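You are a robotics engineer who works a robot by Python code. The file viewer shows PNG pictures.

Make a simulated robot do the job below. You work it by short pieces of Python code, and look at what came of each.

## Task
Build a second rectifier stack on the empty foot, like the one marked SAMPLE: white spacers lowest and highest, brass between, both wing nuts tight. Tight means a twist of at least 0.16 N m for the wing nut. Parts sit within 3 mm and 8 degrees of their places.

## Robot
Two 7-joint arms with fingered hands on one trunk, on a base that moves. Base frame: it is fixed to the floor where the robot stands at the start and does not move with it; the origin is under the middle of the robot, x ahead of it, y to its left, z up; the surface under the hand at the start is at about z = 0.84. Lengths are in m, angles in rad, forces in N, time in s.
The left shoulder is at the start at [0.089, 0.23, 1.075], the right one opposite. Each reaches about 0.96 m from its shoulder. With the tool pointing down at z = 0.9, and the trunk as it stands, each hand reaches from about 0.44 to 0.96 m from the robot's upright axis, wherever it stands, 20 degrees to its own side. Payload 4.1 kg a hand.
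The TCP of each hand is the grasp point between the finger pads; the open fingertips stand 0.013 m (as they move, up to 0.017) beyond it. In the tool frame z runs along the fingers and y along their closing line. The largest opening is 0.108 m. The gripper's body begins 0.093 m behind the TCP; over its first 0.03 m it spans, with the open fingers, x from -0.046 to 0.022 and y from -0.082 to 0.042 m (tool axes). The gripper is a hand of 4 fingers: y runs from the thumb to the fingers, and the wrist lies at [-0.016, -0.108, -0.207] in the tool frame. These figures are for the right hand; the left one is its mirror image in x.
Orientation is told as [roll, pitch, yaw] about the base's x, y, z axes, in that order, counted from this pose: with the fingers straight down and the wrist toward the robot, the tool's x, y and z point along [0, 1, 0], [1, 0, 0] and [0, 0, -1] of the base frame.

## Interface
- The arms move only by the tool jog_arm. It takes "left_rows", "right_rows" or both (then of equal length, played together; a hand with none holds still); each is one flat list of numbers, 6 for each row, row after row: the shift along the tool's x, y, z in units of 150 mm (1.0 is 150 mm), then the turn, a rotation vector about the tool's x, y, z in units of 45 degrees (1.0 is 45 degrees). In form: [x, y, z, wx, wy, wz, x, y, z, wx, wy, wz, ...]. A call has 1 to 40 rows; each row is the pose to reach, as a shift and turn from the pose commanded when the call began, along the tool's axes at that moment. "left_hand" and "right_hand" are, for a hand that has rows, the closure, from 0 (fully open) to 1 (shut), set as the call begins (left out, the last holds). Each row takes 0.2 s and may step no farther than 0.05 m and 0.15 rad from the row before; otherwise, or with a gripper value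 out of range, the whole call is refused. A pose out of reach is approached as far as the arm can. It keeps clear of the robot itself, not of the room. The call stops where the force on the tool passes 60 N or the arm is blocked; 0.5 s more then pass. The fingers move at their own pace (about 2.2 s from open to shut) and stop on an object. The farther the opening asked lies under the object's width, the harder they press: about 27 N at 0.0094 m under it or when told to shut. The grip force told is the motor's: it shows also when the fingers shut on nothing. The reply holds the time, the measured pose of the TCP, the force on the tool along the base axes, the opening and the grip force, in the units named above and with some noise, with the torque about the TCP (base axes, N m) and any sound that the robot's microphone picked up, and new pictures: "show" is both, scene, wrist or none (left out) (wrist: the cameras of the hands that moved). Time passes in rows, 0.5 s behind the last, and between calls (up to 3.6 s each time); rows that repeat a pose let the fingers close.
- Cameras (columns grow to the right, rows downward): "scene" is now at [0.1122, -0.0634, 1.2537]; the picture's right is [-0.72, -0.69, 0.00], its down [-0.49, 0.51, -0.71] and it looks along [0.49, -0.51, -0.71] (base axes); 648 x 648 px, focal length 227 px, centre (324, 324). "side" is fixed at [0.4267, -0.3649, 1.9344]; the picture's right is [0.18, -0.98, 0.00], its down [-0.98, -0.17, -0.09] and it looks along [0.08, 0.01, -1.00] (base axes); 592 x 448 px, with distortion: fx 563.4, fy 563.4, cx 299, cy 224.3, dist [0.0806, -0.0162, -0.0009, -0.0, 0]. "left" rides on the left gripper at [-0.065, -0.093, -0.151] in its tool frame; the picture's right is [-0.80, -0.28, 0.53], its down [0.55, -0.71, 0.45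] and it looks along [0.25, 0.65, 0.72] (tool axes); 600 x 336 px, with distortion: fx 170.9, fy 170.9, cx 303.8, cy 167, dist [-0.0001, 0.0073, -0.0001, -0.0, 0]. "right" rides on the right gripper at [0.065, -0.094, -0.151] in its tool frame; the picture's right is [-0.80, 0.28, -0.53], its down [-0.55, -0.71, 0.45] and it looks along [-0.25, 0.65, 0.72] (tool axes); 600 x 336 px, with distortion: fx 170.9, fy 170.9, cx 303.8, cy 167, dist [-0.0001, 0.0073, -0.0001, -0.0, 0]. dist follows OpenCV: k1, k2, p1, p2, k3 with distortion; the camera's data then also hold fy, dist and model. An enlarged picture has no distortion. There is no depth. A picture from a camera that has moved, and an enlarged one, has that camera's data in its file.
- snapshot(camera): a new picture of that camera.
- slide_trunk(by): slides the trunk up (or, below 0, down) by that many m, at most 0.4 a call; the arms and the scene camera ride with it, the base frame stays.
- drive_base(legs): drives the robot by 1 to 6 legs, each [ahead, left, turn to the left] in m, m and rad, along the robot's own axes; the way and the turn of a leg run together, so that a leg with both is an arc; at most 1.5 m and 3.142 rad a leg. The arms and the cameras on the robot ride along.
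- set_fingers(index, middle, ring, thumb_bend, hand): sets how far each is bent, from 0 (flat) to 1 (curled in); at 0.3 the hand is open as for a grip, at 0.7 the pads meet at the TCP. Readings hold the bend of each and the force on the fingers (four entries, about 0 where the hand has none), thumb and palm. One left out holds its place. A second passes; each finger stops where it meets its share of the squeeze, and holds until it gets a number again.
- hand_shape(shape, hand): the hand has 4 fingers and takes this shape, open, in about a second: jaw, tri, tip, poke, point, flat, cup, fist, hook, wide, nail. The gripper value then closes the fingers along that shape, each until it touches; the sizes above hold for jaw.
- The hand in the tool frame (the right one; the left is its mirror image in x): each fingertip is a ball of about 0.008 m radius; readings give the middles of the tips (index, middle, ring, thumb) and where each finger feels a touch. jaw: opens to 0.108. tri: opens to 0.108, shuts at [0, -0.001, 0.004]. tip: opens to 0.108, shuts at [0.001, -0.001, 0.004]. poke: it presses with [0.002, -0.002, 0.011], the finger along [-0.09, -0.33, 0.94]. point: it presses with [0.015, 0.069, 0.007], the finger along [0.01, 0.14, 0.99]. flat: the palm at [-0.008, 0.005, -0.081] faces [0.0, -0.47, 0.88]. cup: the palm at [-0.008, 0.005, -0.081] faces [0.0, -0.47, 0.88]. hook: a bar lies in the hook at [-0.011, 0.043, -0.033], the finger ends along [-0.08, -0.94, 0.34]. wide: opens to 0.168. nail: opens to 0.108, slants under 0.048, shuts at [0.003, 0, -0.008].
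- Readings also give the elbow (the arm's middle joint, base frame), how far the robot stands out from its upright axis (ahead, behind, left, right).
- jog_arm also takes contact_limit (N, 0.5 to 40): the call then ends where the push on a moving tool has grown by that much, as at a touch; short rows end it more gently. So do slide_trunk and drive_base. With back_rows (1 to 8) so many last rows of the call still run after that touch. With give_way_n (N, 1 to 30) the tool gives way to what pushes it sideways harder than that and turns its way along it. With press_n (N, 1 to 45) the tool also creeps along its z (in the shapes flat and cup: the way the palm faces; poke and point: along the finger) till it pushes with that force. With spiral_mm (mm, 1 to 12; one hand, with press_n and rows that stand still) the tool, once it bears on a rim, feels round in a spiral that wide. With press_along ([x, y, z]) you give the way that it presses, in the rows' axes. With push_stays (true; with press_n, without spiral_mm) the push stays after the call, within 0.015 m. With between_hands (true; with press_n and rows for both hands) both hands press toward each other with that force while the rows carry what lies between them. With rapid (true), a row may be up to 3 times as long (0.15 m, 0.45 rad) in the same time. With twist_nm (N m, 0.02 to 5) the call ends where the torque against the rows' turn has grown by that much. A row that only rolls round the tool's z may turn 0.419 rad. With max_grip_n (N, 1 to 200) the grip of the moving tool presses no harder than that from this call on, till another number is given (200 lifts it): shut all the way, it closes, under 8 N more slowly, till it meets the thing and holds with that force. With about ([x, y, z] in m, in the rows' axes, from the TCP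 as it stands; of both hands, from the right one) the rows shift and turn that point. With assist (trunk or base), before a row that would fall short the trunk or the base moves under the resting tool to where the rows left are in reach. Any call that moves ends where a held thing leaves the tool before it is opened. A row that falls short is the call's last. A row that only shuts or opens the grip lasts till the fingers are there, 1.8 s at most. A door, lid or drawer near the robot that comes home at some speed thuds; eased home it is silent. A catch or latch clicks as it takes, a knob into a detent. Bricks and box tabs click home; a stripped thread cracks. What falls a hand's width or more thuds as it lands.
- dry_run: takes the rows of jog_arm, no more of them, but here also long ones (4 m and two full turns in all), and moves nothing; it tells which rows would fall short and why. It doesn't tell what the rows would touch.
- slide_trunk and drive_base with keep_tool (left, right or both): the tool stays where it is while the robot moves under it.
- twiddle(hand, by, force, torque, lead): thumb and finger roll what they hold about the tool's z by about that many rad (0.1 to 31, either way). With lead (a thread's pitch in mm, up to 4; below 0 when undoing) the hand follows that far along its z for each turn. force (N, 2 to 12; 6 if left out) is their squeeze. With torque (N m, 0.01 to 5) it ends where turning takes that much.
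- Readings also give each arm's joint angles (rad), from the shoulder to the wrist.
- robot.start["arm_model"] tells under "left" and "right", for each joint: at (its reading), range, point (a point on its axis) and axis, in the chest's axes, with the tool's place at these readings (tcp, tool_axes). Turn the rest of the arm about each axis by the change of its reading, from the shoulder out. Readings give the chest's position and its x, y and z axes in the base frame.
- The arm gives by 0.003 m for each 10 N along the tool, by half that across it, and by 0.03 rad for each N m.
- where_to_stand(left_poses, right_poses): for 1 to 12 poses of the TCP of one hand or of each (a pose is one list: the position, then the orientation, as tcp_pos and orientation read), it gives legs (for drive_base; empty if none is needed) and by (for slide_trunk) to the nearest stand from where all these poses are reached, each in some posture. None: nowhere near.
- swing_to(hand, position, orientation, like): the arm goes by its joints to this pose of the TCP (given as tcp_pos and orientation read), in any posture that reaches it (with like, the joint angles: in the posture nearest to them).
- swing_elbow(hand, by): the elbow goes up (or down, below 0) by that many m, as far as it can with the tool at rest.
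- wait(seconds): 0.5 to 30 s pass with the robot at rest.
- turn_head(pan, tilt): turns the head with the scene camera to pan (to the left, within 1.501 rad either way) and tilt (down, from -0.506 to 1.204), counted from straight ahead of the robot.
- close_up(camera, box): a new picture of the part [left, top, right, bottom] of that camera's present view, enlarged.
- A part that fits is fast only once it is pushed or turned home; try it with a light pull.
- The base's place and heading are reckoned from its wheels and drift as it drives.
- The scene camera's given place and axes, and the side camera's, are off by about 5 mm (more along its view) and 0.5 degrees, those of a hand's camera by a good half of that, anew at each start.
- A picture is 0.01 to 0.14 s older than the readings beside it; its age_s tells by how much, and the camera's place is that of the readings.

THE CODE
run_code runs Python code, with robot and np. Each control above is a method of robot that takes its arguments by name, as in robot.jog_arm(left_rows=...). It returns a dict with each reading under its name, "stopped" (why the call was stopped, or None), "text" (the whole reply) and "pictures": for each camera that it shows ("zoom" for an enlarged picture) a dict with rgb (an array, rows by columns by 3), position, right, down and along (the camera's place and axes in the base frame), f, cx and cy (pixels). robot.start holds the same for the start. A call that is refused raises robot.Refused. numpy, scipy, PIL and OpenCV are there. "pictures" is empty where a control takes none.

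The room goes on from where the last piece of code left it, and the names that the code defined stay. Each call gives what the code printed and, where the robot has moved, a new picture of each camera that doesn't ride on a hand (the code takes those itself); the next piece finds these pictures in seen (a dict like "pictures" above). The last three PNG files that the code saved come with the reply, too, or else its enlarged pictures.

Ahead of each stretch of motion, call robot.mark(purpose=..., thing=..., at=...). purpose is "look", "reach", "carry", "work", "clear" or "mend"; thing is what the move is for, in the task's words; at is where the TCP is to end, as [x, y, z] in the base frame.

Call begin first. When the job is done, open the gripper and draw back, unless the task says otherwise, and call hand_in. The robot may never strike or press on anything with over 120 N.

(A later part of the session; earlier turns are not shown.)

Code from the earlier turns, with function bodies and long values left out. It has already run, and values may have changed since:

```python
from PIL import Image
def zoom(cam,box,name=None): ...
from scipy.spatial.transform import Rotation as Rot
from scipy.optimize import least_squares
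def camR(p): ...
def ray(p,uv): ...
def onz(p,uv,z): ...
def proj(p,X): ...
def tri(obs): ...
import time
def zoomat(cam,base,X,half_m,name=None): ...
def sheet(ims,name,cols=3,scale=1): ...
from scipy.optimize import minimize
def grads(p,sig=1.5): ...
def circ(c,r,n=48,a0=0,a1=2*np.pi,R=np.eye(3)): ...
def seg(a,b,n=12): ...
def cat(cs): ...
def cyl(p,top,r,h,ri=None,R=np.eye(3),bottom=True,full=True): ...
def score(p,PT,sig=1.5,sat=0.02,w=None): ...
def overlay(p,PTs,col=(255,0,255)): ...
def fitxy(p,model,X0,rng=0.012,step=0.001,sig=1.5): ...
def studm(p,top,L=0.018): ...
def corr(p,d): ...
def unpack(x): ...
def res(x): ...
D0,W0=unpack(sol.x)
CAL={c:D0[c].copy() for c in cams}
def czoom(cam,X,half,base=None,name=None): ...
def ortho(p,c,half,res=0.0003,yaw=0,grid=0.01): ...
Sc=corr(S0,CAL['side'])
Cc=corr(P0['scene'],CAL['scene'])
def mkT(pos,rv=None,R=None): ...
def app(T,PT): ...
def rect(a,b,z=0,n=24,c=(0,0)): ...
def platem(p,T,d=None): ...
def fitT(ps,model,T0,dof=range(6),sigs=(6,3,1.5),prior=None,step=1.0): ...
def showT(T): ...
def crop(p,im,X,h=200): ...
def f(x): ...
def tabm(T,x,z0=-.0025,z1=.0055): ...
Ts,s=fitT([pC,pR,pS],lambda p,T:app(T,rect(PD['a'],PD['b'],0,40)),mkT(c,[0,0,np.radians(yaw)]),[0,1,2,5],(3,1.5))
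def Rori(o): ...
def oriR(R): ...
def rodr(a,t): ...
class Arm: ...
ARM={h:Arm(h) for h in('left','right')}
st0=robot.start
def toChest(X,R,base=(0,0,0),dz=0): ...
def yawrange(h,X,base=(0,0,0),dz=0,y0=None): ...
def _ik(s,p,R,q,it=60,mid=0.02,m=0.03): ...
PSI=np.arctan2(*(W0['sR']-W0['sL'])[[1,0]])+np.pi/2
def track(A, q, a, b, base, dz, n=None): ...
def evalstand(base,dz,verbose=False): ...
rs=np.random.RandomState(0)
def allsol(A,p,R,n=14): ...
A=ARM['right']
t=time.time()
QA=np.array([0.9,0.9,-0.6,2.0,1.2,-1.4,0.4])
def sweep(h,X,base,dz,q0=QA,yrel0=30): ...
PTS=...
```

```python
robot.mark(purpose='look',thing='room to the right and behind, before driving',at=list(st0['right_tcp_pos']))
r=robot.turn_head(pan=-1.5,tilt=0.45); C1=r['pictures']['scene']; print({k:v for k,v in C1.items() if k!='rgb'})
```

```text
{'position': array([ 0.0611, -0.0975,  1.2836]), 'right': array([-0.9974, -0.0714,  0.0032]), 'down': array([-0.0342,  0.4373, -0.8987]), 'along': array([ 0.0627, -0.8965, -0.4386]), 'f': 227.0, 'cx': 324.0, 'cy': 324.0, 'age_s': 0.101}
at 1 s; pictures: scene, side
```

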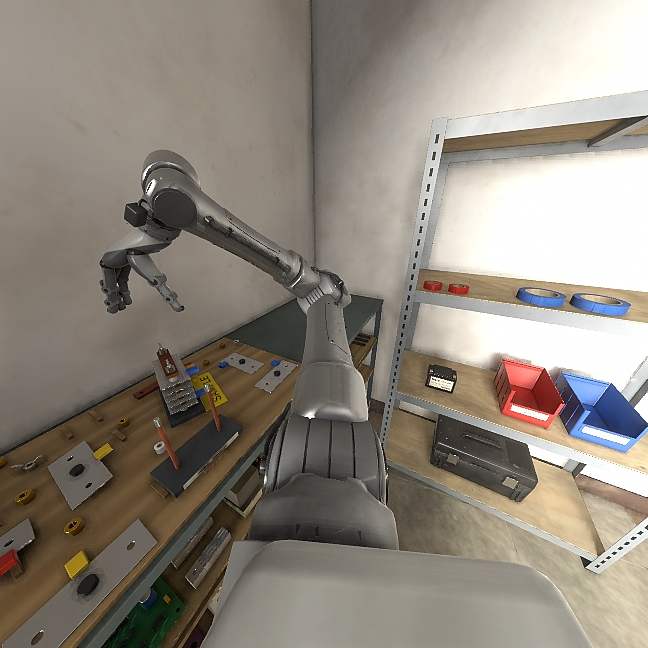

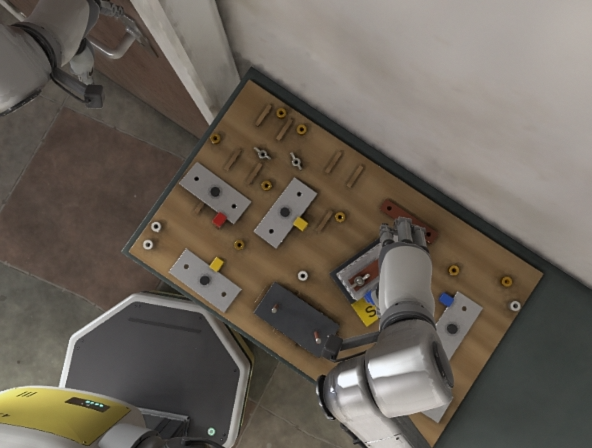

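```python
C1c=corr(C1,CAL['scene'])
for uv in [(384,474),(596,571),(648,640),(648,600)]: print(uv,onz(C1c,uv,0))
print(onz(C1c,(381,300),.84))
# check of the head calibration at this other head pose
for n in ['w3','b6','b4','b5']:
    p=czoom('scene',W0[n],.04,C1); X,s=fitxy(p,lambda X:cyl(p,X,.009,.014,.0046),W0[n],.005); print(n,(X-W0[n])*1e3,s)
print({k:v for k,v in r.items() if k not in('pictures','text')})
```

```text
(384, 474) [-0.209  -0.8711  0.    ]
(596, 571) [-0.9935 -0.5583  0.    ]
(648, 640) [-1.0055 -0.3959  0.    ]
(648, 600) [-1.1104 -0.4917  0.    ]
[-0.163  -1.3181  0.84  ]
w3 [-1.7648  0.4258  0.    ] 1.4967981065705602
b6 [-1.7206  0.7781  0.    ] 1.5146000075206378
b4 [-1.9796  0.9522  0.    ] 1.2561500227959232
b5 [-1.6396  0.607   0.    ] 1.283575613261034
{'stopped': None, 'time': 1.5, 'left_tcp_pos': [0.6752, -0.0368, 1.1597], 'left_orientation': [0.001, 0.002, 0.0], 'left_force': [1.0, -0.3, -0.1], 'left_torque': [-0.02, 0.01, -0.02], 'left_width': 0.1077, 'left_finger_force': 0.0, 'left_shape': 'jaw', 'left_bend': [0.3, 0.3, 0.3, 0.3], 'left_finger forces': [0.0, 0.0, 0.0, 0.0, 0.1, 0.1], 'left_fingertips': [[-0.0091, 0.0605, 0.0048], [0.0093, 0.0614, 0.0042], [0.0273, 0.0617, 0.0001], [0.007, -0.0611, 0.002]], 'left_joint angles': [2.107, 0.634, -1.384, 1.089, -1.573, 1.478, -2.22], 'left_elbow': [0.4047, 0.2606, 1.2914], 'right_tcp_pos': [0.4444, -0.4835, 1.1124], 'right_orientation': [0.003, 0.002, 0.0], 'right_force': [0.0, -0.5, -0.6], 'right_torque': [-0.01, 0.01, -0.01], 'right_width': 0.1076, 'right_finger_force': 0.1, 'right_shape': 'jaw', 'right_bend': [0.3, 0.3, 0.3, 0.3], 'right_finger forces': [0.0, 0.0, 0.0, 0.1, 0.1, 0.0], 'right_fingertips': [[0.0094, 0.0612, 0.0043], [-0.0104, 0.0617, 0.0038], [-0.0285, 0.0627, 0.0002], [-0.0066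, -0.0607, 0.0018]], 'right_joint angles': [0.093, 1.646, 0.724, 2.145, 1.702, -1.682, 0.648], 'right_elbow': [0.1034, -0.621, 1.0937], 'trunk travel left (down, up)': [-0.55, 0.39], 'robot x, y, heading': [0.0003, -0.0012, 0.001], 'stands out': [0.756, 0.289, 0.335, 0.693], 'chest position': [0.0022, -0.0024, 1.043], 'chest axes': [[1.0, 0.0, -0.0034], [0.0, 1.0, 0.0021], [0.0034, -0.0021, 1.0]], 'head pan, tilt': [-1.499, 0.452]}
at 1 s; pictures: 135_zoom.png, 136_zoom.png, 137_zoom.png
```

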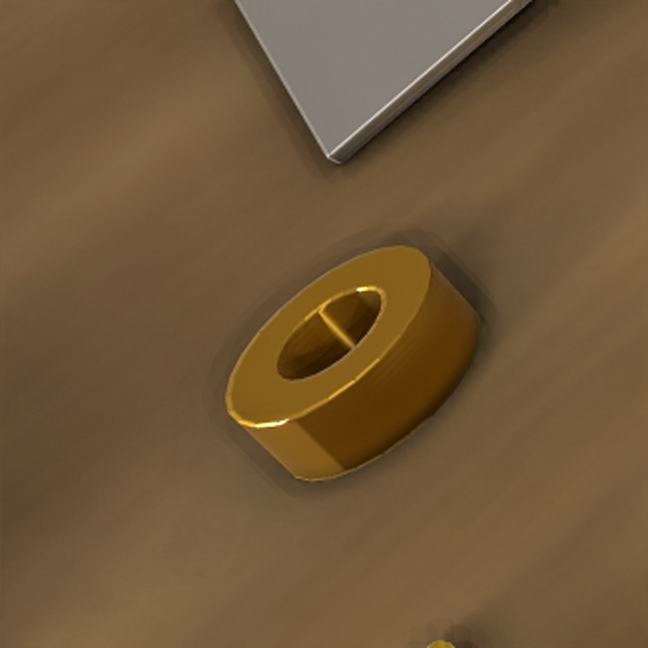

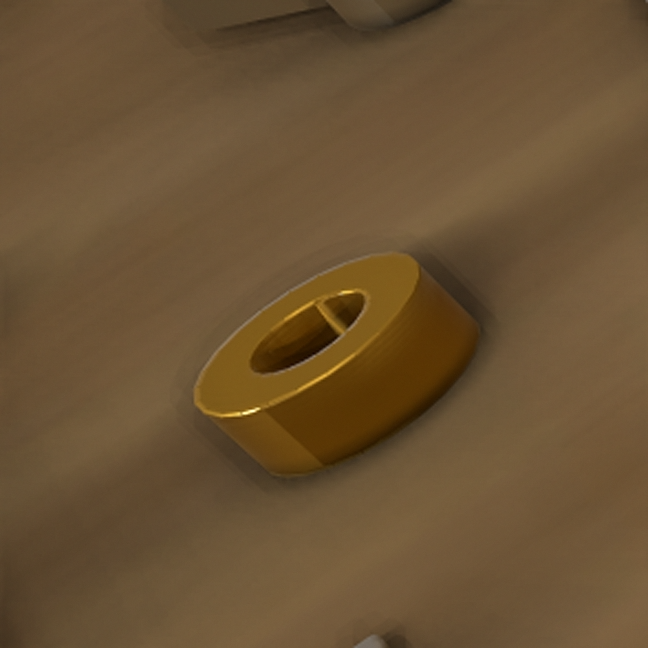

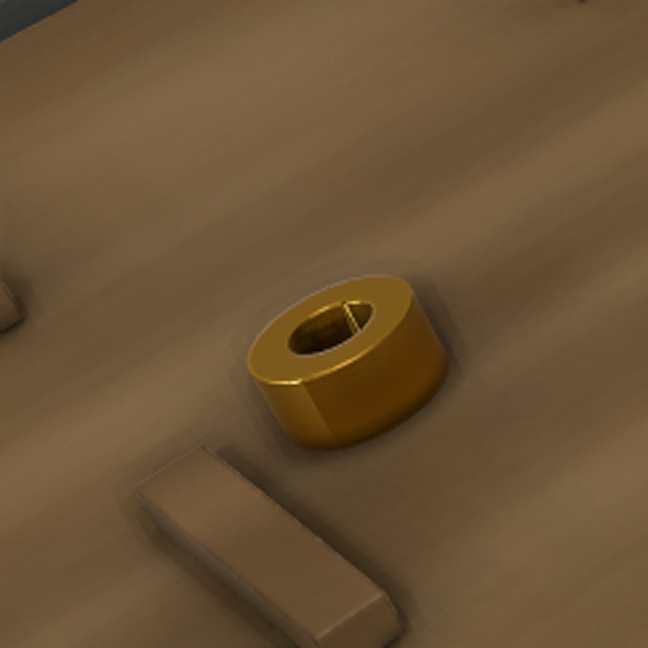

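```python
BD=dict(a=.06,b=.012,rh=.0046)
def barm(p,T,d=None):
    d=d or BD
    return app(T,cat([rect(d['a'],d['b'],0,40),circ([-.045,0,0],d['rh'],28),circ([.045,0,0],d['rh'],28)]))
X=np.array([.5505,-.5533,.861]); ps=[czoom('side',X,.07),czoom('right',X,.08)]
def f(x):
    d=dict(zip(['a','b','rh'],x[:3]*1e-3)); T=mkT(X+x[3:6]*1e-3,[0,0,np.radians(-113.8+x[6])])
    return -np.mean([score(p,barm(p,T,d),SG) for p in ps])
x=np.array([59,12,4.6,0,0,0,0.])
for SG in (4,1.5):
    r=minimize(f,x,method='Nelder-Mead',options=dict(initial_simplex=np.vstack([x,x+.5*np.eye(7)]),maxfev=2500)); x=r.x; print(x,r.fun)
BD=dict(zip(['a','b','rh'],x[:3]*1e-3)); TBAR=mkT(X+x[3:6]*1e-3,[0,0,np.radians(-113.8+x[6])])
ims=[overlay(p,[barm(p,TBAR)]) for p in ps]
# wing nut: frame at hub top, x along the wings
ND=dict(r=.008,ri=.004,h=.010,w=.0195,t=.002,zt=.008,xt=.0155)
def nutm(p,T,d=None):
    d=d or ND; cs=[]
    for s in(1,-1):
        for t in(1,-1):
            cs+=[seg([s*d['xt'],t*d['t'],d['zt']],[s*d['w'],t*d['t'],d['zt']],4),seg([s*.007,t*d['t'],.0],[s*d['xt'],t*d['t'],d['zt']],8)]
        cs+=[seg([s*d['w'],-d['t'],d['zt']],[s*d['w'],d['t'],d['zt']],3)]
    return cat([app(T,cat(cs)),cyl(p,T[:3,3],d['r'],d['h'],d['ri'],R=T[:3,:3])])
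NT={}
for n,X,yaw in [('n1',[.6272,-.2541,.863],-115),('n2',[.6243,-.3205,.863],-141)]:
    ps=[czoom('side',X,.03),czoom('scene',X,.03,C1),czoom('right',X,.03),czoom('left',X,.03)]
    T,s=fitT([ps[0],ps[2],ps[3]],nutm,mkT(X,[0,0,np.radians(yaw)]),[0,1,2,5],(4,2)); NT[n]=T; print(n,showT(T),s)
    ims+=[overlay(p,[nutm(p,T)]) for p in ps[:1]+ps[2:]]
sheet(ims,'a.png',3)
```

```text
[59.4061 11.8812  4.0596 -0.4424  0.4461  3.232   0.2528] -1.3836552748572948
[59.4639 12.4847  4.322  -0.5937  0.1353  2.3265  0.2117] -1.2094075124817052
Traceback (most recent call last):
  File "code24", line 26, in <module>
    ps=[czoom('side',X,.03),czoom('scene',X,.03,C1),czoom('right',X,.03),czoom('left',X,.03)]
                            ~~~~~^^^^^^^^^^^^^^^^^^
  File "code11", line 5, in czoom
    p=corr(zoomat(cam,corr(base,CAL[cam]),X,half),CAL[cam])
           ~~~~~~^^^^^^^^^^^^^^^^^^^^^^^^^^^^^^^^
  File "code7", line 7, in zoomat
    return zoom(cam,b,name)
  File "code2", line 3, in zoom
    r=robot.close_up(camera=cam,box=[float(b) for b in box]); p=r['pictures']['zoom']
Refused: -4.852897883543619 is not a number from 0 to 648
at 1 s; pictures: 138_zoom.png, 139_zoom.png, 140_zoom.png
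```

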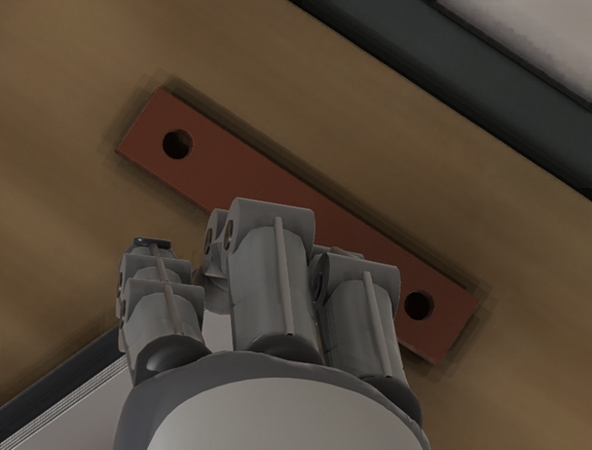

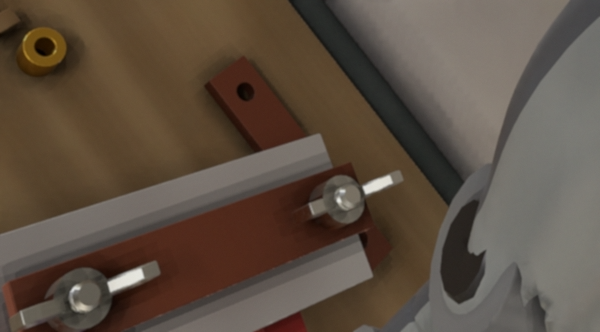

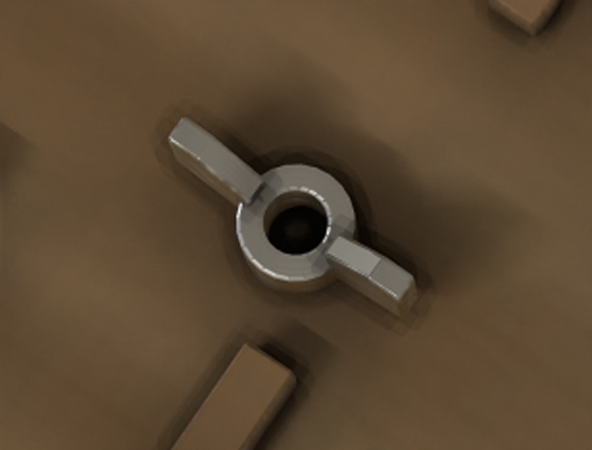

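```python
ims=[]
for n,X,yaw in [('n1',[.6272,-.2541,.863],-115),('n2',[.6243,-.3205,.863],-141)]:
    ps=[czoom('side',X,.03),czoom('right',X,.03),czoom('left',X,.03)]
    T,s=fitT(ps,nutm,mkT(X,[0,0,np.radians(yaw)]),[0,1,2,5],(4,2)); NT[n]=T; print(n,showT(T),s)
    ims+=[overlay(p,[nutm(p,T)]) for p in ps]
sheet(ims,'a.png',3); print(showT(TBAR))
```

```text
n1 [   0.6276   -0.2541    0.863     0.        0.     -114.7773] 1.562641175791003
n2 [   0.6244   -0.3207    0.8632    0.        0.     -139.5743] 1.5221222904137006
[   0.5499   -0.5532    0.8633    0.        0.     -113.5883]
at 1 s; pictures: a.png
```

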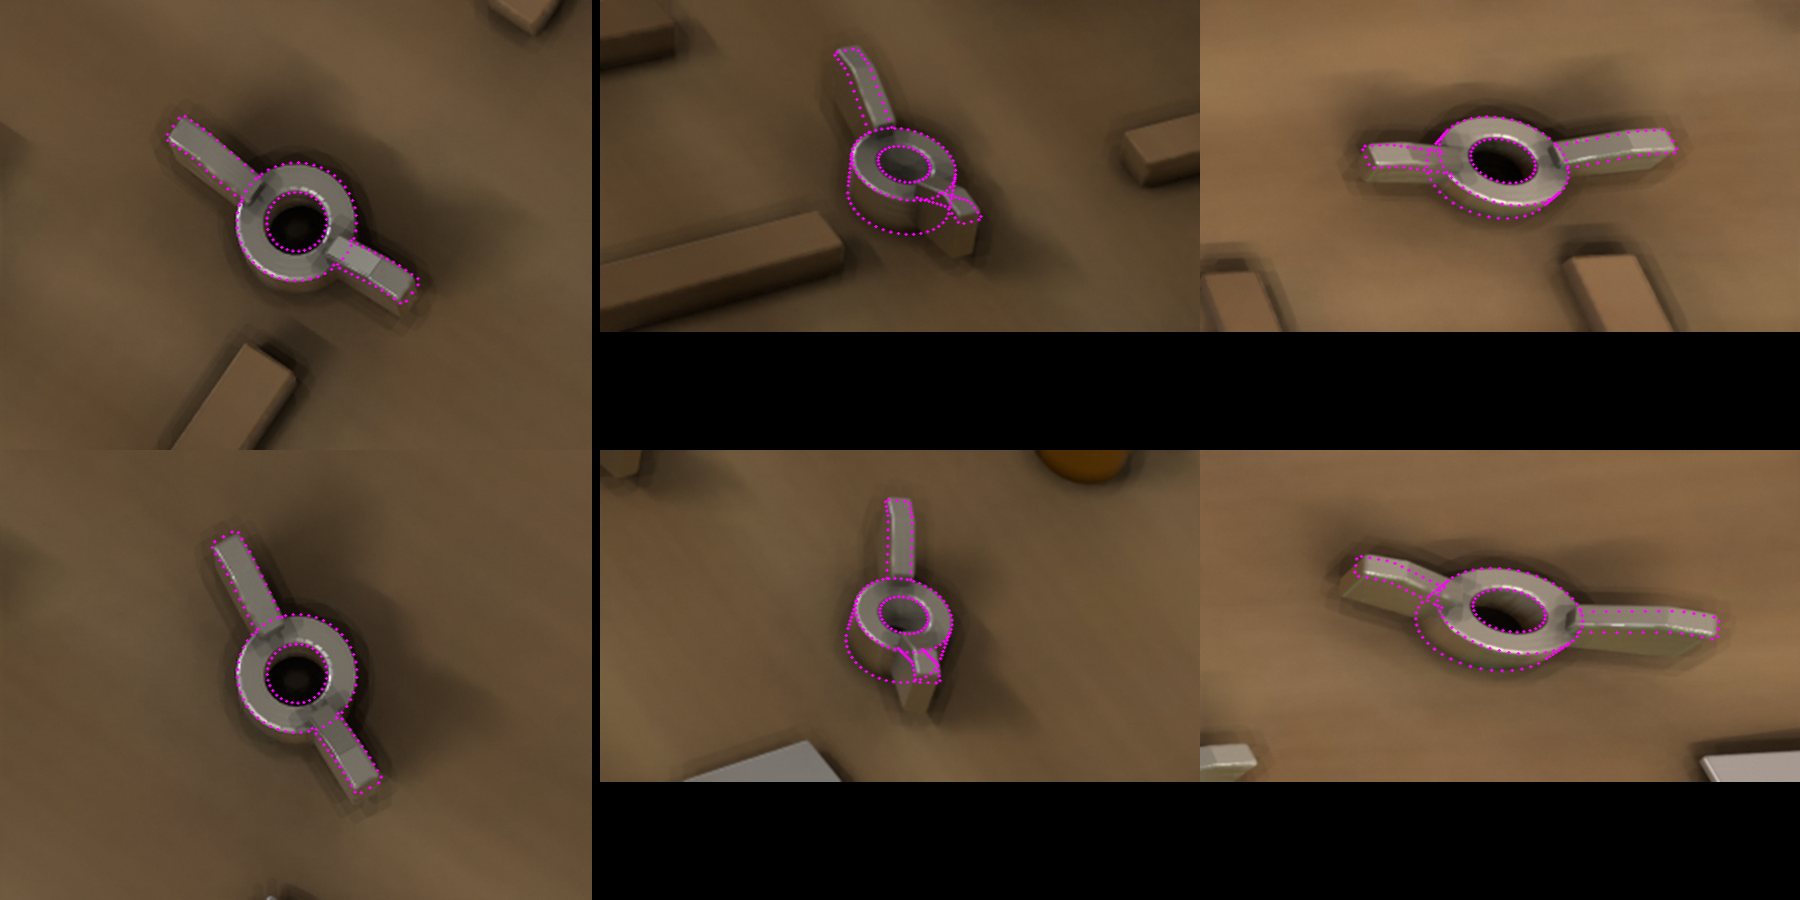

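```python
KEYS=['time','stopped']
def rep(r,h=None):
    hs=[h] if h else ['left','right']
    print('t',r['time'],'stopped:',r['stopped'])
    for h in hs:
        print(h,'pos',r[h+'_tcp_pos'],'ori',np.round(np.degrees(r[h+'_orientation']),1),'F',r[h+'_force'],'M',r[h+'_torque'],'w',r[h+'_width'],'g',r[h+'_finger_force'],'q',r[h+'_joint angles'],'elb',r[h+'_elbow'])
    known=set(st0.keys())
    for k,v in r.items():
        if k not in known: print('  *',k,':',v)
robot.mark(purpose='reach',thing='stand facing the empty foot',at=list(st0['right_tcp_pos']))
r=robot.drive_base(legs=[[-0.114,-0.058,-0.54]],keep_tool='both'); print(r['text'])
if not r['stopped']:
    r=robot.turn_head(pan=-0.1,tilt=0.72); rep(r); print(r['robot x, y, heading'],r['chest position'],r['chest axes'])
LAST=r
```

```text
time: 4.8
left_tcp_pos: [0.6725, -0.0344, 1.1585]
left_orientation: [0.0, -0.002, 0.006]
left_force: [1.1, -0.6, -0.4]
left_torque: [0.03, 0.0, 0.01]
left_width: 0.1077
left_finger_force: 0.1
left_shape: jaw
left_bend: [0.3, 0.3, 0.3, 0.3]
left_finger forces: [0.0, 0.0, 0.1, 0.0, 0.0, 0.0]
left_fingertips: [[-0.0091, 0.0605, 0.0048], [0.0093, 0.0614, 0.0042], [0.0273, 0.0617, 0.0001], [0.007, -0.0611, 0.002]]
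left_joint angles: [2.018, 1.037, -1.436, 1.192, -1.644, 1.52, -2.264]
left_elbow: [0.3983, 0.2571, 1.2704]
right_tcp_pos: [0.4445, -0.4808, 1.1121]
right_orientation: [-0.002, 0.002, 0.001]
right_force: [-0.5, 0.6, -0.5]
right_torque: [0.03, 0.02, 0.01]
right_width: 0.1076
right_finger_force: 0.0
right_shape: jaw
right_bend: [0.3, 0.3, 0.3, 0.3]
right_finger forces: [0.0, 0.0, 0.0, 0.1, 0.0, 0.0]
right_fingertips: [[0.0094, 0.0612, 0.0043], [-0.0104, 0.0617, 0.0038], [-0.0285, 0.0627, 0.0002], [-0.0066, -0.0607, 0.0018]]
right_joint angles: [-0.534, 2.555, 0.798, 1.752, 2.157, -0.806, 0.41]
right_elbow: [-0.0096, -0.5144, 1.3317]
trunk travel left (down, up): [-0.55, 0.39]
robot x, y, heading: [-0.0718, -0.0201, -0.311]
stands out: [0.79, 0.289, 0.49, 0.53]
chest position: [-0.0684, -0.0236, 1.0421]
chest axes: [[0.951, -0.3093, -0.0043], [0.3093, 0.951, 0.0002], [0.004, -0.0015, 1.0]]
head pan, tilt: [-1.499, 0.452]
cut short: leg 1
t 6.7 stopped: None
left pos [0.6721, -0.0343, 1.1588] ori [ 0.  -0.1  0.3] F [0.0, -1.0, 0.4] M [0.01, 0.04, 0.01] w 0.1077 g 0.1 q [2.018, 1.037, -1.436, 1.192, -1.644, 1.52, -2.264] elb [0.3986, 0.2587, 1.2697]
right pos [0.4442, -0.4807, 1.1124] ori [-0.1  0.1  0.1] F [0.3, -0.6, 0.2] M [-0.01, 0.0, -0.01] w 0.1076 g 0.1 q [-0.534, 2.553, 0.798, 1.754, 2.157, -0.806, 0.41] elb [-0.0096, -0.5144, 1.3317]
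[-0.0717, -0.0201, -0.311] [-0.0686, -0.0235, 1.0421] [[0.951, -0.3091, -0.004], [0.3091, 0.951, 0.0002], [0.0038, -0.0015, 1.0]]
at 7 s; pictures: scene, side
```

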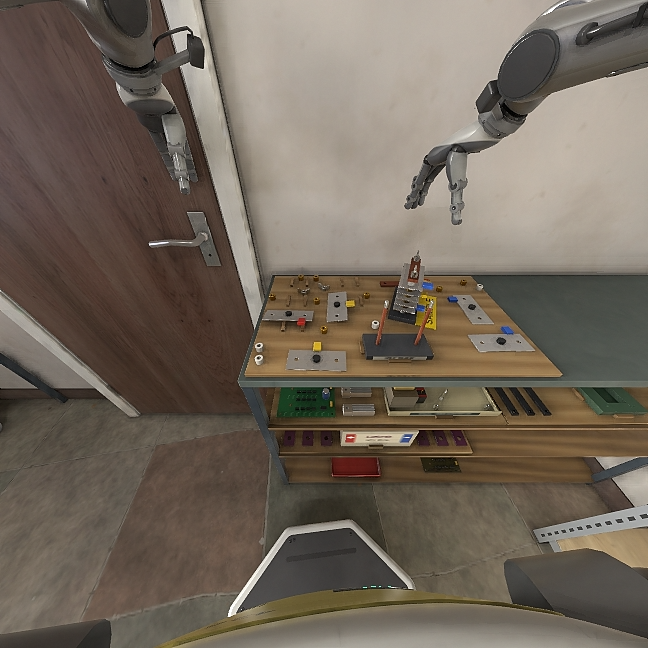

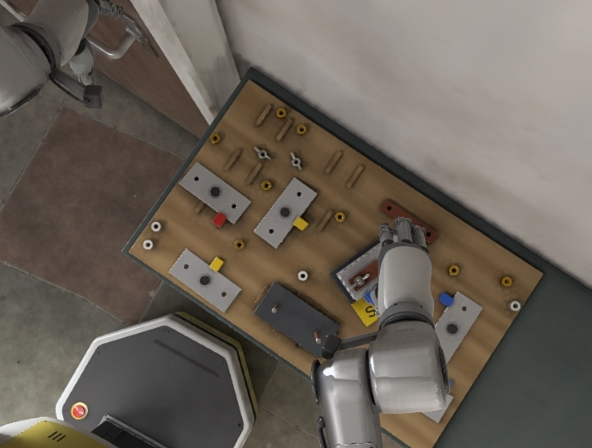

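```python
robot.mark(purpose='reach',thing='stand facing the empty foot',at=[0.274,-0.591,1.112])
r=robot.drive_base(legs=[[-0.0455,-0.026,-0.229]]); rep(r); print(r['robot x, y, heading'],r['chest position'],r['chest axes'],r['stands out']); LAST=r
```

```text
t 9.9 stopped: stopped in leg 1: the robot was blocked (the scanner: something stands in an arm's way); the commanded pose is now the measured one
left pos [0.6614, -0.0649, 1.1599] ori [ 0.1  0.  -1.4] F [-2.1, 1.5, -1.2] M [-0.01, 0.0, 0.08] w 0.1042 g 0.1 q [2.019, 1.035, -1.438, 1.189, -1.646, 1.527, -2.255] elb [0.4015, 0.2346, 1.2729]
right pos [0.4151, -0.5056, 1.1119] ori [-0.1 -0.1 -2.5] F [0.4, -0.4, -0.3] M [-0.02, 0.02, -0.01] w 0.1076 g 0.0 q [-0.534, 2.555, 0.798, 1.752, 2.157, -0.806, 0.41] elb [-0.0442, -0.5163, 1.3332]
  * left_touch : [[-0.0149, 0.0641, 0.0044], None, None, None]
  * stops so far : 1
  * stopped in leg 1 : the robot was blocked (the scanner: something stands in an arm's way); the commanded pose is now the measured one
[-0.0786, -0.0267, -0.355] [-0.0785, -0.0258, 1.043] [[0.9374, -0.3483, -0.0036], [0.3483, 0.9374, 0.0], [0.0034, -0.0013, 1.0]] [0.789, 0.289, 0.49, 0.53]
at 10 s; pictures: scene, side
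```

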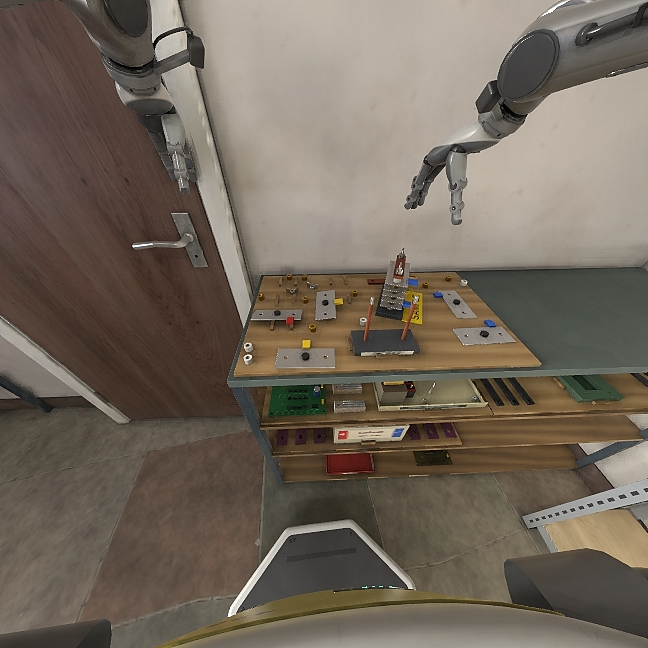

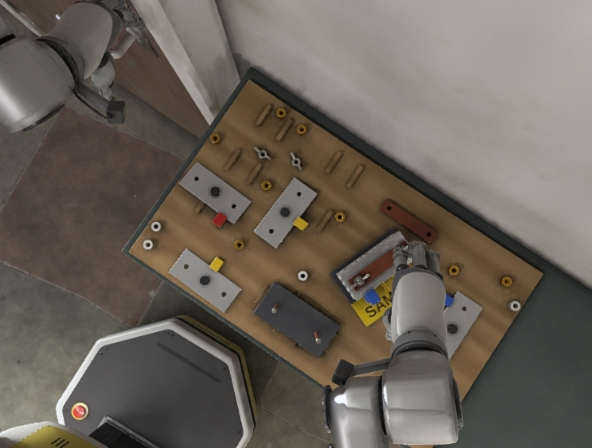

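```python
a=zoom('scene',[130,110,250,280]); b=zoom('side',[50,0,200,130]); r=robot.snapshot(camera='left'); c=zoom('left',[230,90,400,260])
sheet([a,b,r['pictures']['left'],c],'a.png',2)
print(LAST['text'])
```

```text
time: 9.9
left_tcp_pos: [0.6614, -0.0649, 1.1599]
left_orientation: [0.001, 0.0, -0.025]
left_force: [-2.1, 1.5, -1.2]
left_torque: [-0.01, 0.0, 0.08]
left_width: 0.1042
left_finger_force: 0.1
left_shape: jaw
left_bend: [0.31, 0.3, 0.3, 0.3]
left_finger forces: [2.6, 0.0, 0.0, 0.1, 0.1, 0.0]
left_fingertips: [[-0.0092, 0.0603, 0.0045], [0.0093, 0.0614, 0.0042], [0.0273, 0.0617, 0.0001], [0.007, -0.0611, 0.002]]
left_touch: [[-0.0149, 0.0641, 0.0044], -, -, -]
left_joint angles: [2.019, 1.035, -1.438, 1.189, -1.646, 1.527, -2.255]
left_elbow: [0.4015, 0.2346, 1.2729]
right_tcp_pos: [0.4151, -0.5056, 1.1119]
right_orientation: [-0.002, -0.001, -0.043]
right_force: [0.4, -0.4, -0.3]
right_torque: [-0.02, 0.02, -0.01]
right_width: 0.1076
right_finger_force: 0.0
right_shape: jaw
right_bend: [0.3, 0.3, 0.3, 0.3]
right_finger forces: [0.0, 0.1, 0.0, 0.0, 0.0, 0.0]
right_fingertips: [[0.0094, 0.0612, 0.0043], [-0.0104, 0.0617, 0.0038], [-0.0285, 0.0627, 0.0002], [-0.0066, -0.0607, 0.0018]]
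right_joint angles: [-0.534, 2.555, 0.798, 1.752, 2.157, -0.806, 0.41]
right_elbow: [-0.0442, -0.5163, 1.3332]
trunk travel left (down, up): [-0.55, 0.39]
robot x, y, heading: [-0.0786, -0.0267, -0.355]
stands out: [0.789, 0.289, 0.49, 0.53]
chest position: [-0.0785, -0.0258, 1.043]
chest axes: [[0.9374, -0.3483, -0.0036], [0.3483, 0.9374, 0.0], [0.0034, -0.0013, 1.0]]
head pan, tilt: [-0.099, 0.721]
stops so far: 1
stopped in leg 1: the robot was blocked (the scanner: something stands in an arm's way); the commanded pose is now the measured one
at 10 s; pictures: a.png
```

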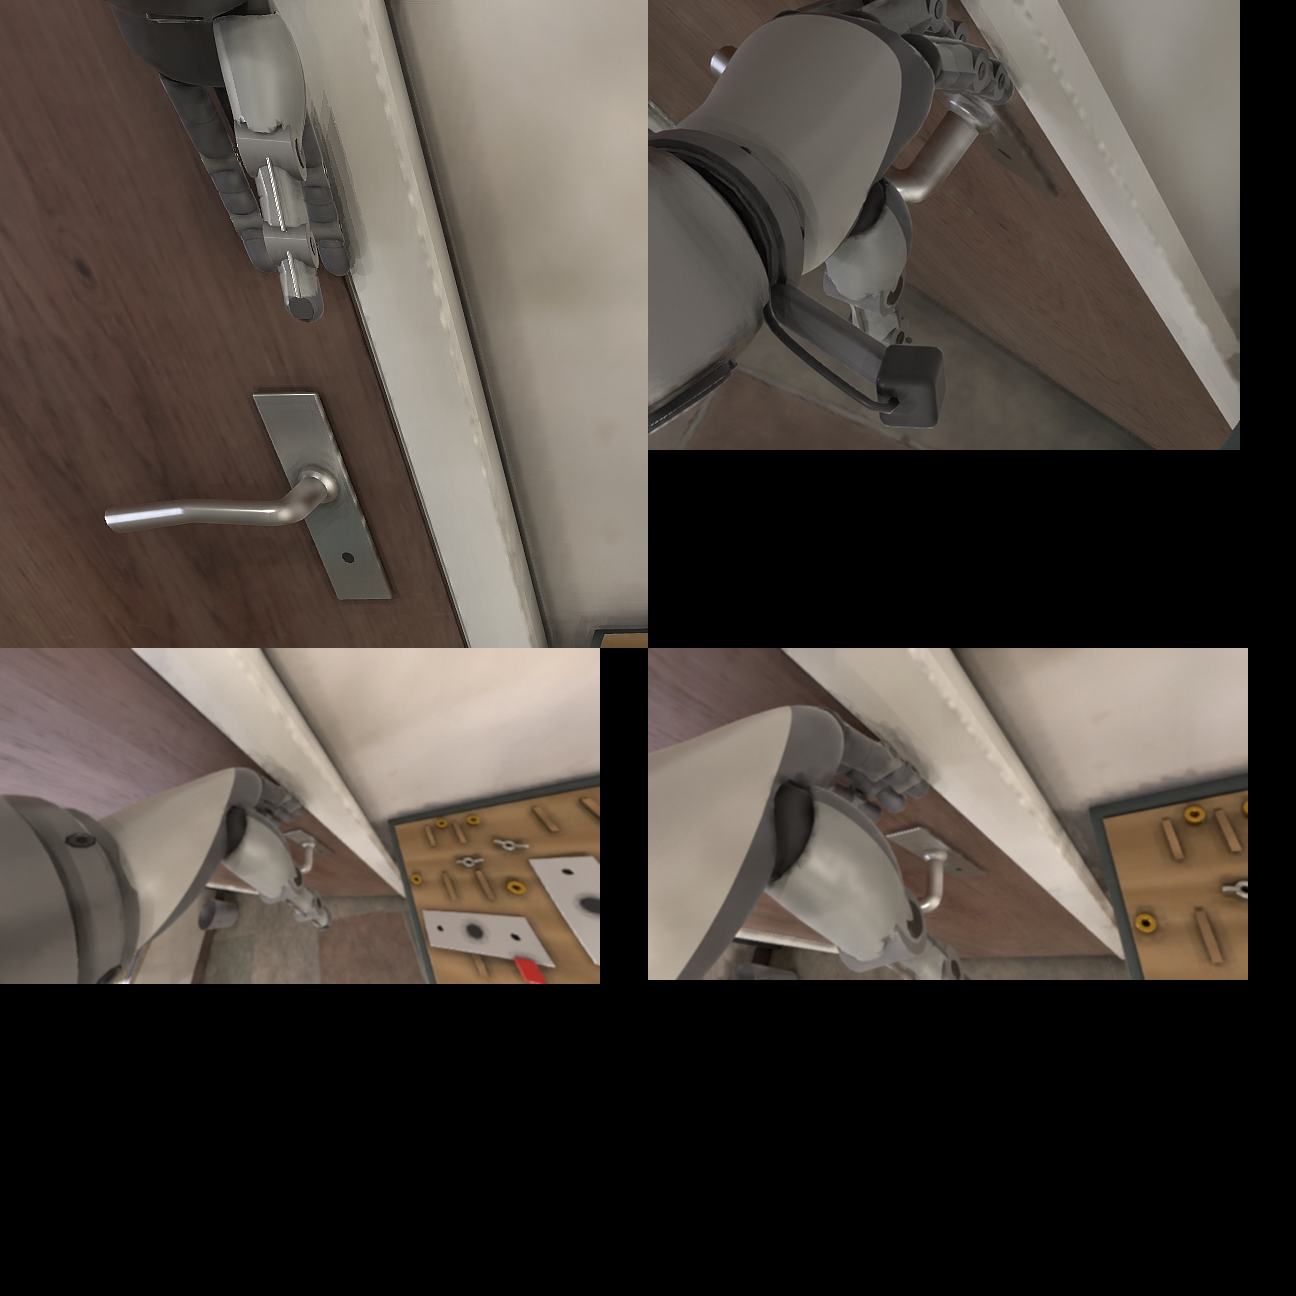

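```python
MAP={n:W0[n].copy() for n in W0}   # things still at their start places
def mdl(n):
    if n[0] in 'wb': return lambda p,X:cyl(p,X,.009,.014,.0046)
    if n=='sS' or n=='sS2': return lambda p,X:studm(p,X,.004)
    return lambda p,X:studm(p,X,.018)
def localize(cam,base,names,d0=None,rng=0.004,verbose=True,smin=1.0):
    d0=CAL[cam] if d0 is None else d0; obs=[]
    H,W=base['rgb'].shape[:2]
    for n in names:
        b=corr(base,d0); X0=MAP[n]; uv=proj(b,X0)
        if (X0-b['position'])@b['along']<.05 or not(8<uv[0]<W-8 and 8<uv[1]<H-8): continue
        p=corr(zoomat(cam,b,X0,0.03),d0); X,s=fitxy(p,lambda X:mdl(n)(p,X),X0,rng,0.001 if rng>.002 else .0005)
        if s>smin: obs.append((n,proj(b,X),s))
    f=lambda d:np.r_[np.concatenate([(proj(corr(base,d),MAP[n])-uv)/.07 for n,uv,s in obs]),(d-d0)/np.array([.005]*3+[.01]*3)]
    r=least_squares(f,d0,loss='cauchy',x_scale=1e-3)
    if verbose: print(cam,'d',r.x[:3]*1e3,np.degrees(r.x[3:]),{n:(round(float(np.linalg.norm(proj(corr(base,r.x),MAP[n])-uv)),2),round(float(s),2)) for n,uv,s in obs})
    return r.x,obs
def snap(cam): return robot.snapshot(camera=cam)['pictures'][cam]
C2=snap('scene'); print({k:v for k,v in C2.items() if k!='rgb'})
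d2,_=localize('scene',C2,list(MAP),rng=.008); d2,_=localize('scene',C2,list(MAP),d2,rng=.002)
S2=snap('side'); print(S2['position'],S2['right']); _=localize('side',S2,list(MAP),rng=.002)
ac=corr(a,d2); bc=corr(b,CAL['side'])
def vline(obs):
    A=[];B=[]
    for p,uv in obs:
        o,dd=ray(p,uv); n=np.array([-dd[1],dd[0]]); n/=np.linalg.norm(n); A.append(n);B.append(n@o[:2])
    return np.linalg.lstsq(np.array(A),np.array(B),rcond=None)[0]
EU=np.array([np.cos(PSI),np.sin(PSI)]);EV=np.array([-np.sin(PSI),np.cos(PSI)])
def uv_(X): return np.array([X[:2]@EU,X[:2]@EV])
for n,ua,ub in [('door/jamb',(468,646),(1230-648,425)),('chipped',(530,646),(1238-648,388)),('wall',(548,646),(1238-648,348))]:
    X=vline([(ac,ua),(bc,ub)]); print(n,X,uv_(X))
print('touch',uv_(np.array([.7255,-.0814])))
for n in ['b1','b2','b3','b4','w1','w2','b8','w4','sL','sR']: print(n,uv_(MAP[n]))
for uv in [(248,68),(592,295),(122,250)]: print(uv_(onz(Sc,uv,.845)))
Image.fromarray(zoom('side',[80,0,300,165])['rgb']).resize((1184,900)).save('a.png')
```

```text
{'position': array([ 0.0464, -0.0822,  1.2585]), 'right': array([-0.44  , -0.898 ,  0.0003]), 'down': array([-0.5954,  0.2914, -0.7487]), 'along': array([ 0.6722, -0.3296, -0.6629]), 'f': 227.0, 'cx': 324.0, 'cy': 324.0, 'age_s': 0.085}
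scene d [-2.2392 -1.8245  6.0668] [-0.4006 -0.1161  0.009 ] {'w1': (0.05, 1.76), 'w2': (0.07, 1.68), 'w3': (0.03, 1.73), 'w4': (0.03, 1.71), 'b1': (0.03, 1.55), 'b2': (0.04, 1.54), 'b3': (0.08, 1.35), 'b4': (0.05, 1.38), 'b5': (0.07, 1.4), 'b6': (0.04, 1.42), 'b7': (0.02, 1.4), 'b8': (0.03, 1.26), 'sL': (0.02, 1.45), 'sR': (0.02, 1.81), 'sS': (0.11, 1.37)}
scene d [-2.2365 -1.8176  6.0829] [-0.4003 -0.1166  0.0064] {'w1': (0.05, 1.76), 'w2': (0.06, 1.69), 'w3': (0.03, 1.72), 'w4': (0.03, 1.7), 'b1': (0.02, 1.5), 'b2': (0.03, 1.53), 'b3': (0.08, 1.34), 'b4': (0.05, 1.36), 'b5': (0.06, 1.4), 'b6': (0.05, 1.43), 'b7': (0.02, 1.37), 'b8': (0.03, 1.24), 'sL': (0.01, 1.49), 'sR': (0.02, 1.8), 'sS': (0.1, 1.41)}
[ 0.4267 -0.3649  1.9344] [ 0.1752 -0.9845  0.    ]
side d [ 0.5271  3.3545 -6.192 ] [-0.3781 -0.1879 -0.3075] {'w1': (0.01, 2.12), 'w2': (0.01, 1.98), 'w3': (0.01, 2.7), 'w4': (0.03, 2.07), 'b1': (0.02, 1.82), 'b2': (0.02, 1.84), 'b3': (0.02, 1.75), 'b4': (0.04, 1.96), 'b5': (0.03, 2.11), 'b6': (0.03, 1.82), 'b7': (0.02, 1.87), 'b8': (0.01, 1.69), 'sL': (0.01, 1.33), 'sR': (0.01, 1.25), 'sS': (0.06, 1.4)}
door/jamb [ 0.7275 -0.0844] [0.7003 0.2142]
chipped [ 0.7023 -0.1289] [0.6951 0.1634]
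wall [ 0.703  -0.1424] [0.7011 0.1513]
touch [0.6973 0.2162]
b1 [0.7632 0.0341]
b2 [ 0.7586 -0.0167]
b3 [0.6506 0.1113]
b4 [ 0.6301 -0.0219]
w1 [0.4475 0.1074]
w2 [0.4106 0.0999]
b8 [ 0.7319 -0.4992]
w4 [ 0.7024 -0.5358]
sL [ 0.4516 -0.1678]
sR [ 0.4516 -0.2576]
[0.8051 0.1427]
[ 0.8031 -0.6487]
[0.372  0.1404]
at 10 s; pictures: a.png
```

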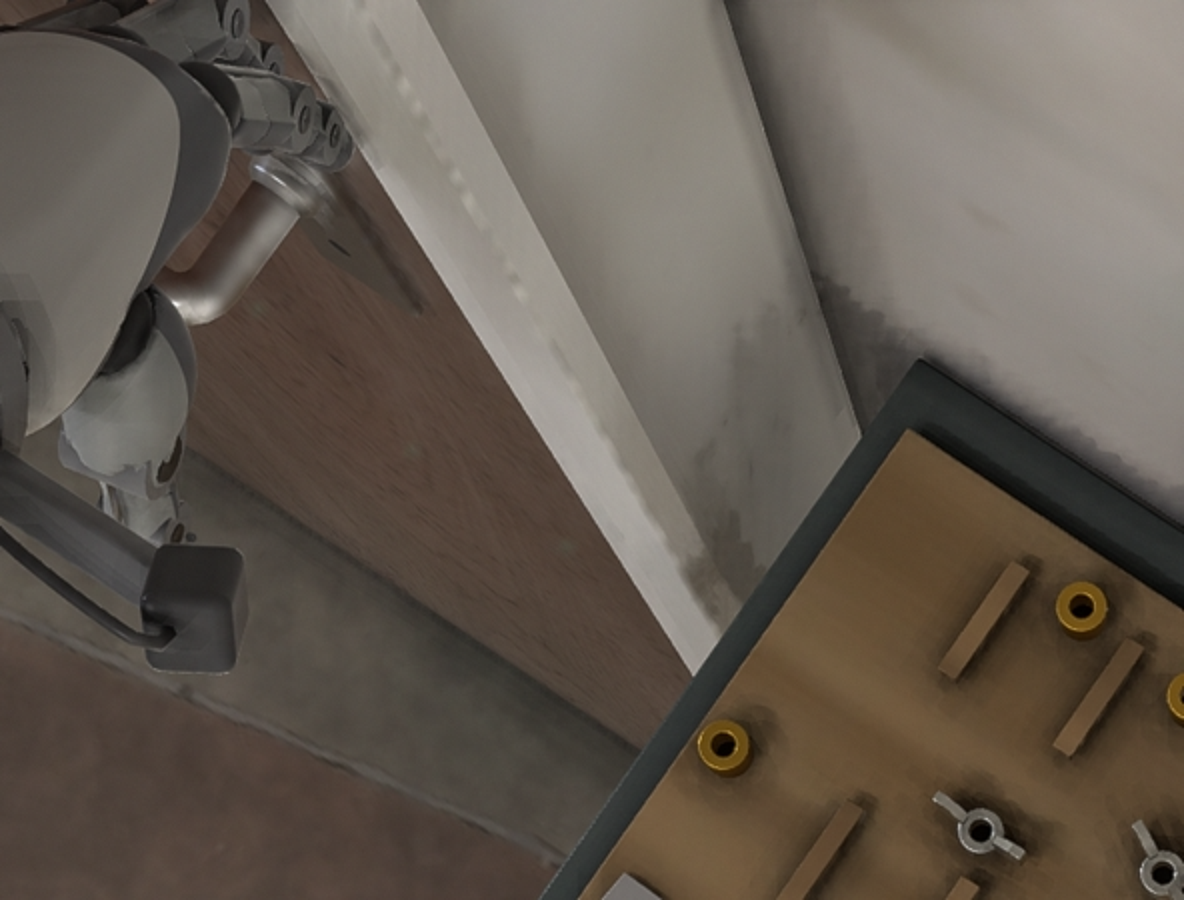

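```python
from scipy.spatial.transform import Slerp
from scipy.ndimage import gaussian_filter1d
def pose(r,h): return mkT(r[h+'_tcp_pos'],R=Rori(r[h+'_orientation']))
def P_(X,rel=0,R=None): return mkT(X,R=Rori([0,0,PSI+np.radians(rel)]) if R is None else R)
def relyaw(T): return (np.degrees(oriR(T[:3,:3])[2]-PSI)+180)%360-180
def plan(T0,pts,v=0.042,w=0.135,round_=0.02,ramp=3.0,vend=0.15,yaws=None):
    """pts: list of 4x4; smooth path with rounded corners and eased speed. Turn between waypoints < pi each."""
    Ts=[T0]+list(pts); P=np.array([T[:3,3] for T in Ts]); Rs=Rot.from_matrix([T[:3,:3] for T in Ts])
    dl=np.linalg.norm(np.diff(P,axis=0),axis=1); da=(Rs[1:]*Rs[:-1].inv()).magnitude()
    L=np.maximum(np.maximum(dl,da*v/w),1e-6); s=np.r_[0,np.cumsum(L)]; n=max(20,int(s[-1]/.001)); g=np.linspace(0,s[-1],n)
    X=np.stack([np.interp(g,s,P[:,i]) for i in range(3)],1); Q=Slerp(s,Rs)(g).as_quat()
    for i in range(1,n):
        if Q[i]@Q[i-1]<0: Q[i]*=-1
    Y=np.c_[X,Q]
    if round_>0 and len(pts)>1:
        sg=round_/2/(s[-1]/n); k=min(n-1,int(4*sg)+1)
        Z=np.vstack([2*Y[0]-Y[k:0:-1],Y,2*Y[-1]-Y[-2:-k-2:-1]]); Y=gaussian_filter1d(Z,sg,axis=0,mode='nearest')[k:k+n]
        Y[0]=np.r_[X[0],Q[0]];Y[-1]=np.r_[X[-1],Q[-1]]
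    Rr=Rot.from_quat(Y[:,3:]); d=np.maximum(np.linalg.norm(np.diff(Y[:,:3],axis=0),axis=1)/v,(Rr[1:]*Rr[:-1].inv()).magnitude()/w); u=np.r_[0,np.cumsum(d+1e-9)]
    N=1
    while True:
        sp=np.minimum(1,np.minimum((np.arange(N)+.7)/ramp,(np.arange(N)[::-1]+vend*ramp)/ramp))
        if sp.sum()>=u[-1]: break
        N+=1
    uu=np.cumsum(sp)/sp.sum()*u[-1]
    Yi=np.stack([np.interp(uu,u,Y[:,i]) for i in range(7)],1)
    return [mkT(y[:3],R=Rot.from_quat(y[3:]).as_matrix()) for y in Yi]
def torows(T0,Ts):
    out=[]
    for T in Ts:
        D=np.linalg.inv(T0)@T; out+=list(D[:3,3]/.15)+list(Rot.from_matrix(D[:3,:3]).as_rotvec()/(np.pi/4))
    return [float(x) for x in out]
LOG=[]
def go(left=None,right=None,dry=False,quiet=False,**kw):
    global LAST
    paths={h:list(p) for h,p in(('left',left),('right',right)) if p is not None}; n=max(len(p) for p in paths.values())
    a={h+'_rows':torows(pose(LAST,h),p+[p[-1]]*(n-len(p))) for h,p in paths.items()}
    if dry: return robot.dry_run(**a)['text']
    r=robot.jog_arm(**a,**kw); LAST=r; LOG.append({k:v for k,v in r.items() if k!='pictures'})
    if not quiet: rep(r,list(paths)[0] if len(paths)==1 else None)
    return r
def shifted(T,d): T=T.copy(); T[:3,3]+=d; return T
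T=pose(LAST,'left'); T1=shifted(T,np.r_[-.07*EU,0])
robot.mark(purpose='mend',thing='left hand off the door frame',at=list(map(float,T1[:3,3])))
r=go(left=plan(T,[T1]))
if not r['stopped']:
    robot.mark(purpose='reach',thing='stand facing the empty foot',at=[0.274,-0.591,1.112])
    r=robot.drive_base(legs=[[-0.0415,-0.018,-0.185]]); rep(r); print(r['robot x, y, heading'],r['chest position'],r['chest axes'],r['stands out']); LAST=r
```

```text
t 12.0 stopped: None
left pos [0.5981, -0.0368, 1.1601] ori [ 0.   0.  -1.7] F [-0.2, -0.9, 0.4] M [0.01, 0.01, 0.02] w 0.1056 g 0.0 q [2.049, 1.173, -1.412, 1.457, -1.62, 1.59, -2.126] elb [0.3814, 0.2839, 1.2767]
  * left joints allow a turn about the tool's z of : [0.698, -1.571]
  * stops so far : 1
t 13.8 stopped: None
left pos [0.5377, -0.1597, 1.1603] ori [  0.   -0.1 -12.1] F [-0.7, 0.7, 0.1] M [-0.01, 0.02, -0.02] w 0.1056 g 0.0 q [2.049, 1.173, -1.412, 1.459, -1.62, 1.592, -2.126] elb [0.3844, 0.1969, 1.2781]
right pos [0.2738, -0.5863, 1.1108] ori [ -0.1   0.1 -12.8] F [-0.3, -0.4, 1.0] M [-0.01, 0.03, 0.02] w 0.1076 g 0.1 q [-0.536, 2.555, 0.798, 1.752, 2.157, -0.806, 0.41] elb [-0.1769, -0.5145, 1.3318]
  * stops so far : 1
[-0.1307, -0.0237, -0.541] [-0.1247, -0.0248, 1.0438] [[0.8583, -0.5132, -0.0042], [0.5132, 0.8583, -0.0002], [0.0037, -0.002, 1.0]] [0.719, 0.289, 0.531, 0.53]
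at 14 s; pictures: scene, side
```

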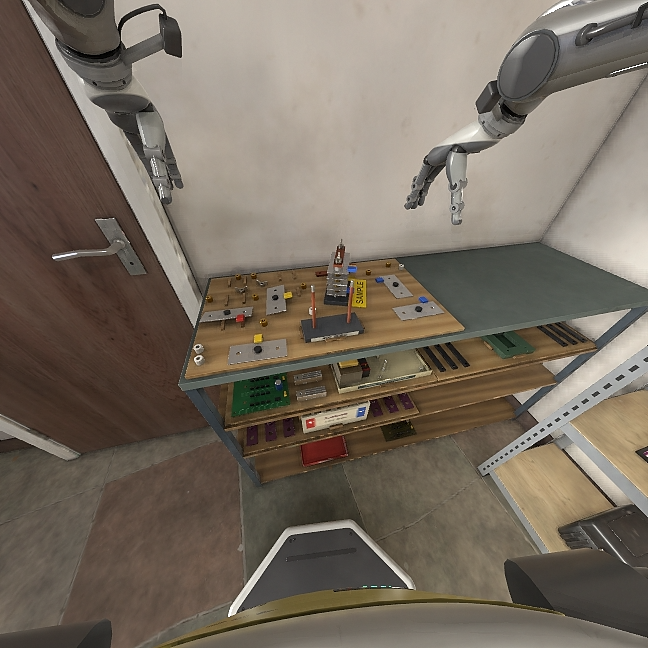

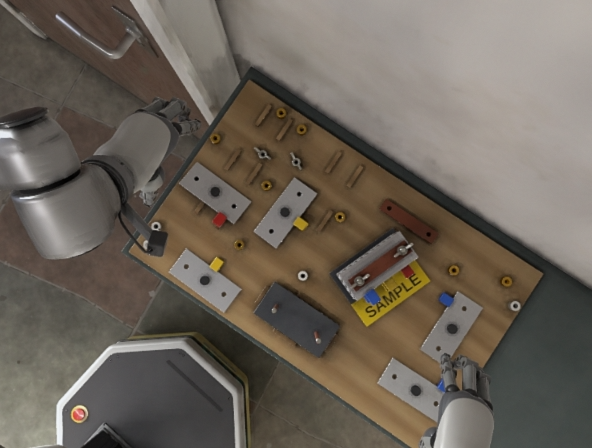

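```python
C3=snap('scene'); dC,_=localize('scene',C3,list(MAP),d2,rng=.006); dC,_=localize('scene',C3,list(MAP),dC,rng=.002)
HO={'left':[],'right':[]}
def handobs(h,names=None,rng=.004,verbose=True):
    b=snap(h); d,obs=localize(h,b,names or list(MAP),rng=rng,verbose=verbose)
    HO[h].append(({k:v for k,v in b.items() if k!='rgb'},[(n,uv,MAP[n].copy(),s) for n,uv,s in obs],pose(LAST,h))); return b,d
bR,dR=handobs('right',rng=.006); bL,dL=handobs('left',rng=.006)
CAL['scene']=dC
a=czoom('scene',Ts[:3,3]-[0,0,.04],.09,C3); b=corr(zoomat('right',corr(bR,dR),Ts[:3,3]-[0,0,.06],.09),dR)
sheet([a,b,bR,bL],'a.png',2)
```

```text
scene d [-2.9703 -2.2327  6.3622] [-0.3774 -0.1308  0.0375] {'w1': (0.04, 1.68), 'w2': (0.05, 1.63), 'w3': (0.01, 1.21), 'w4': (0.03, 1.7), 'b1': (0.04, 1.45), 'b2': (0.03, 1.48), 'b3': (0.06, 1.33), 'b4': (0.06, 1.35), 'b5': (0.07, 1.35), 'b6': (0.06, 1.41), 'b7': (0.01, 1.42), 'b8': (0.03, 1.32), 'sL': (0.01, 1.46), 'sR': (0.01, 1.76), 'sS': (0.11, 1.49)}
scene d [-2.9605 -2.2105  6.3276] [-0.379  -0.1321  0.0431] {'w1': (0.03, 1.69), 'w2': (0.03, 1.62), 'w3': (0.0, 1.22), 'w4': (0.02, 1.69), 'b1': (0.01, 1.46), 'b2': (0.01, 1.48), 'b3': (0.06, 1.34), 'b4': (0.06, 1.36), 'b5': (0.08, 1.41), 'b6': (0.12, 1.42), 'b7': (0.03, 1.4), 'b8': (0.05, 1.29), 'sL': (0.01, 1.49), 'sR': (0.02, 1.74), 'sS': (0.09, 1.46)}
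right d [ 0.6745  1.9022 -2.2133] [0.085  0.3105 0.1698] {'w3': (0.04, 1.92), 'w4': (0.02, 1.8), 'b1': (0.03, 1.36), 'b2': (0.02, 1.35), 'b3': (0.03, 1.57), 'b4': (0.03, 1.49), 'b5': (0.04, 1.56), 'b6': (0.66, 1.26), 'b7': (0.01, 1.47), 'b8': (0.01, 1.34), 'sL': (0.02, 1.12), 'sR': (0.04, 1.48), 'sS': (0.03, 1.62)}
left d [ 1.1385 -2.3694  1.7789] [ 0.3354 -0.0099  0.2292] {'w1': (0.02, 2.14), 'w3': (0.02, 2.13), 'b1': (0.02, 1.57), 'b2': (0.03, 1.56), 'b3': (0.02, 1.63), 'b4': (0.02, 1.79), 'b5': (0.01, 1.67), 'b6': (0.05, 1.84)}
at 14 s; pictures: a.png
```

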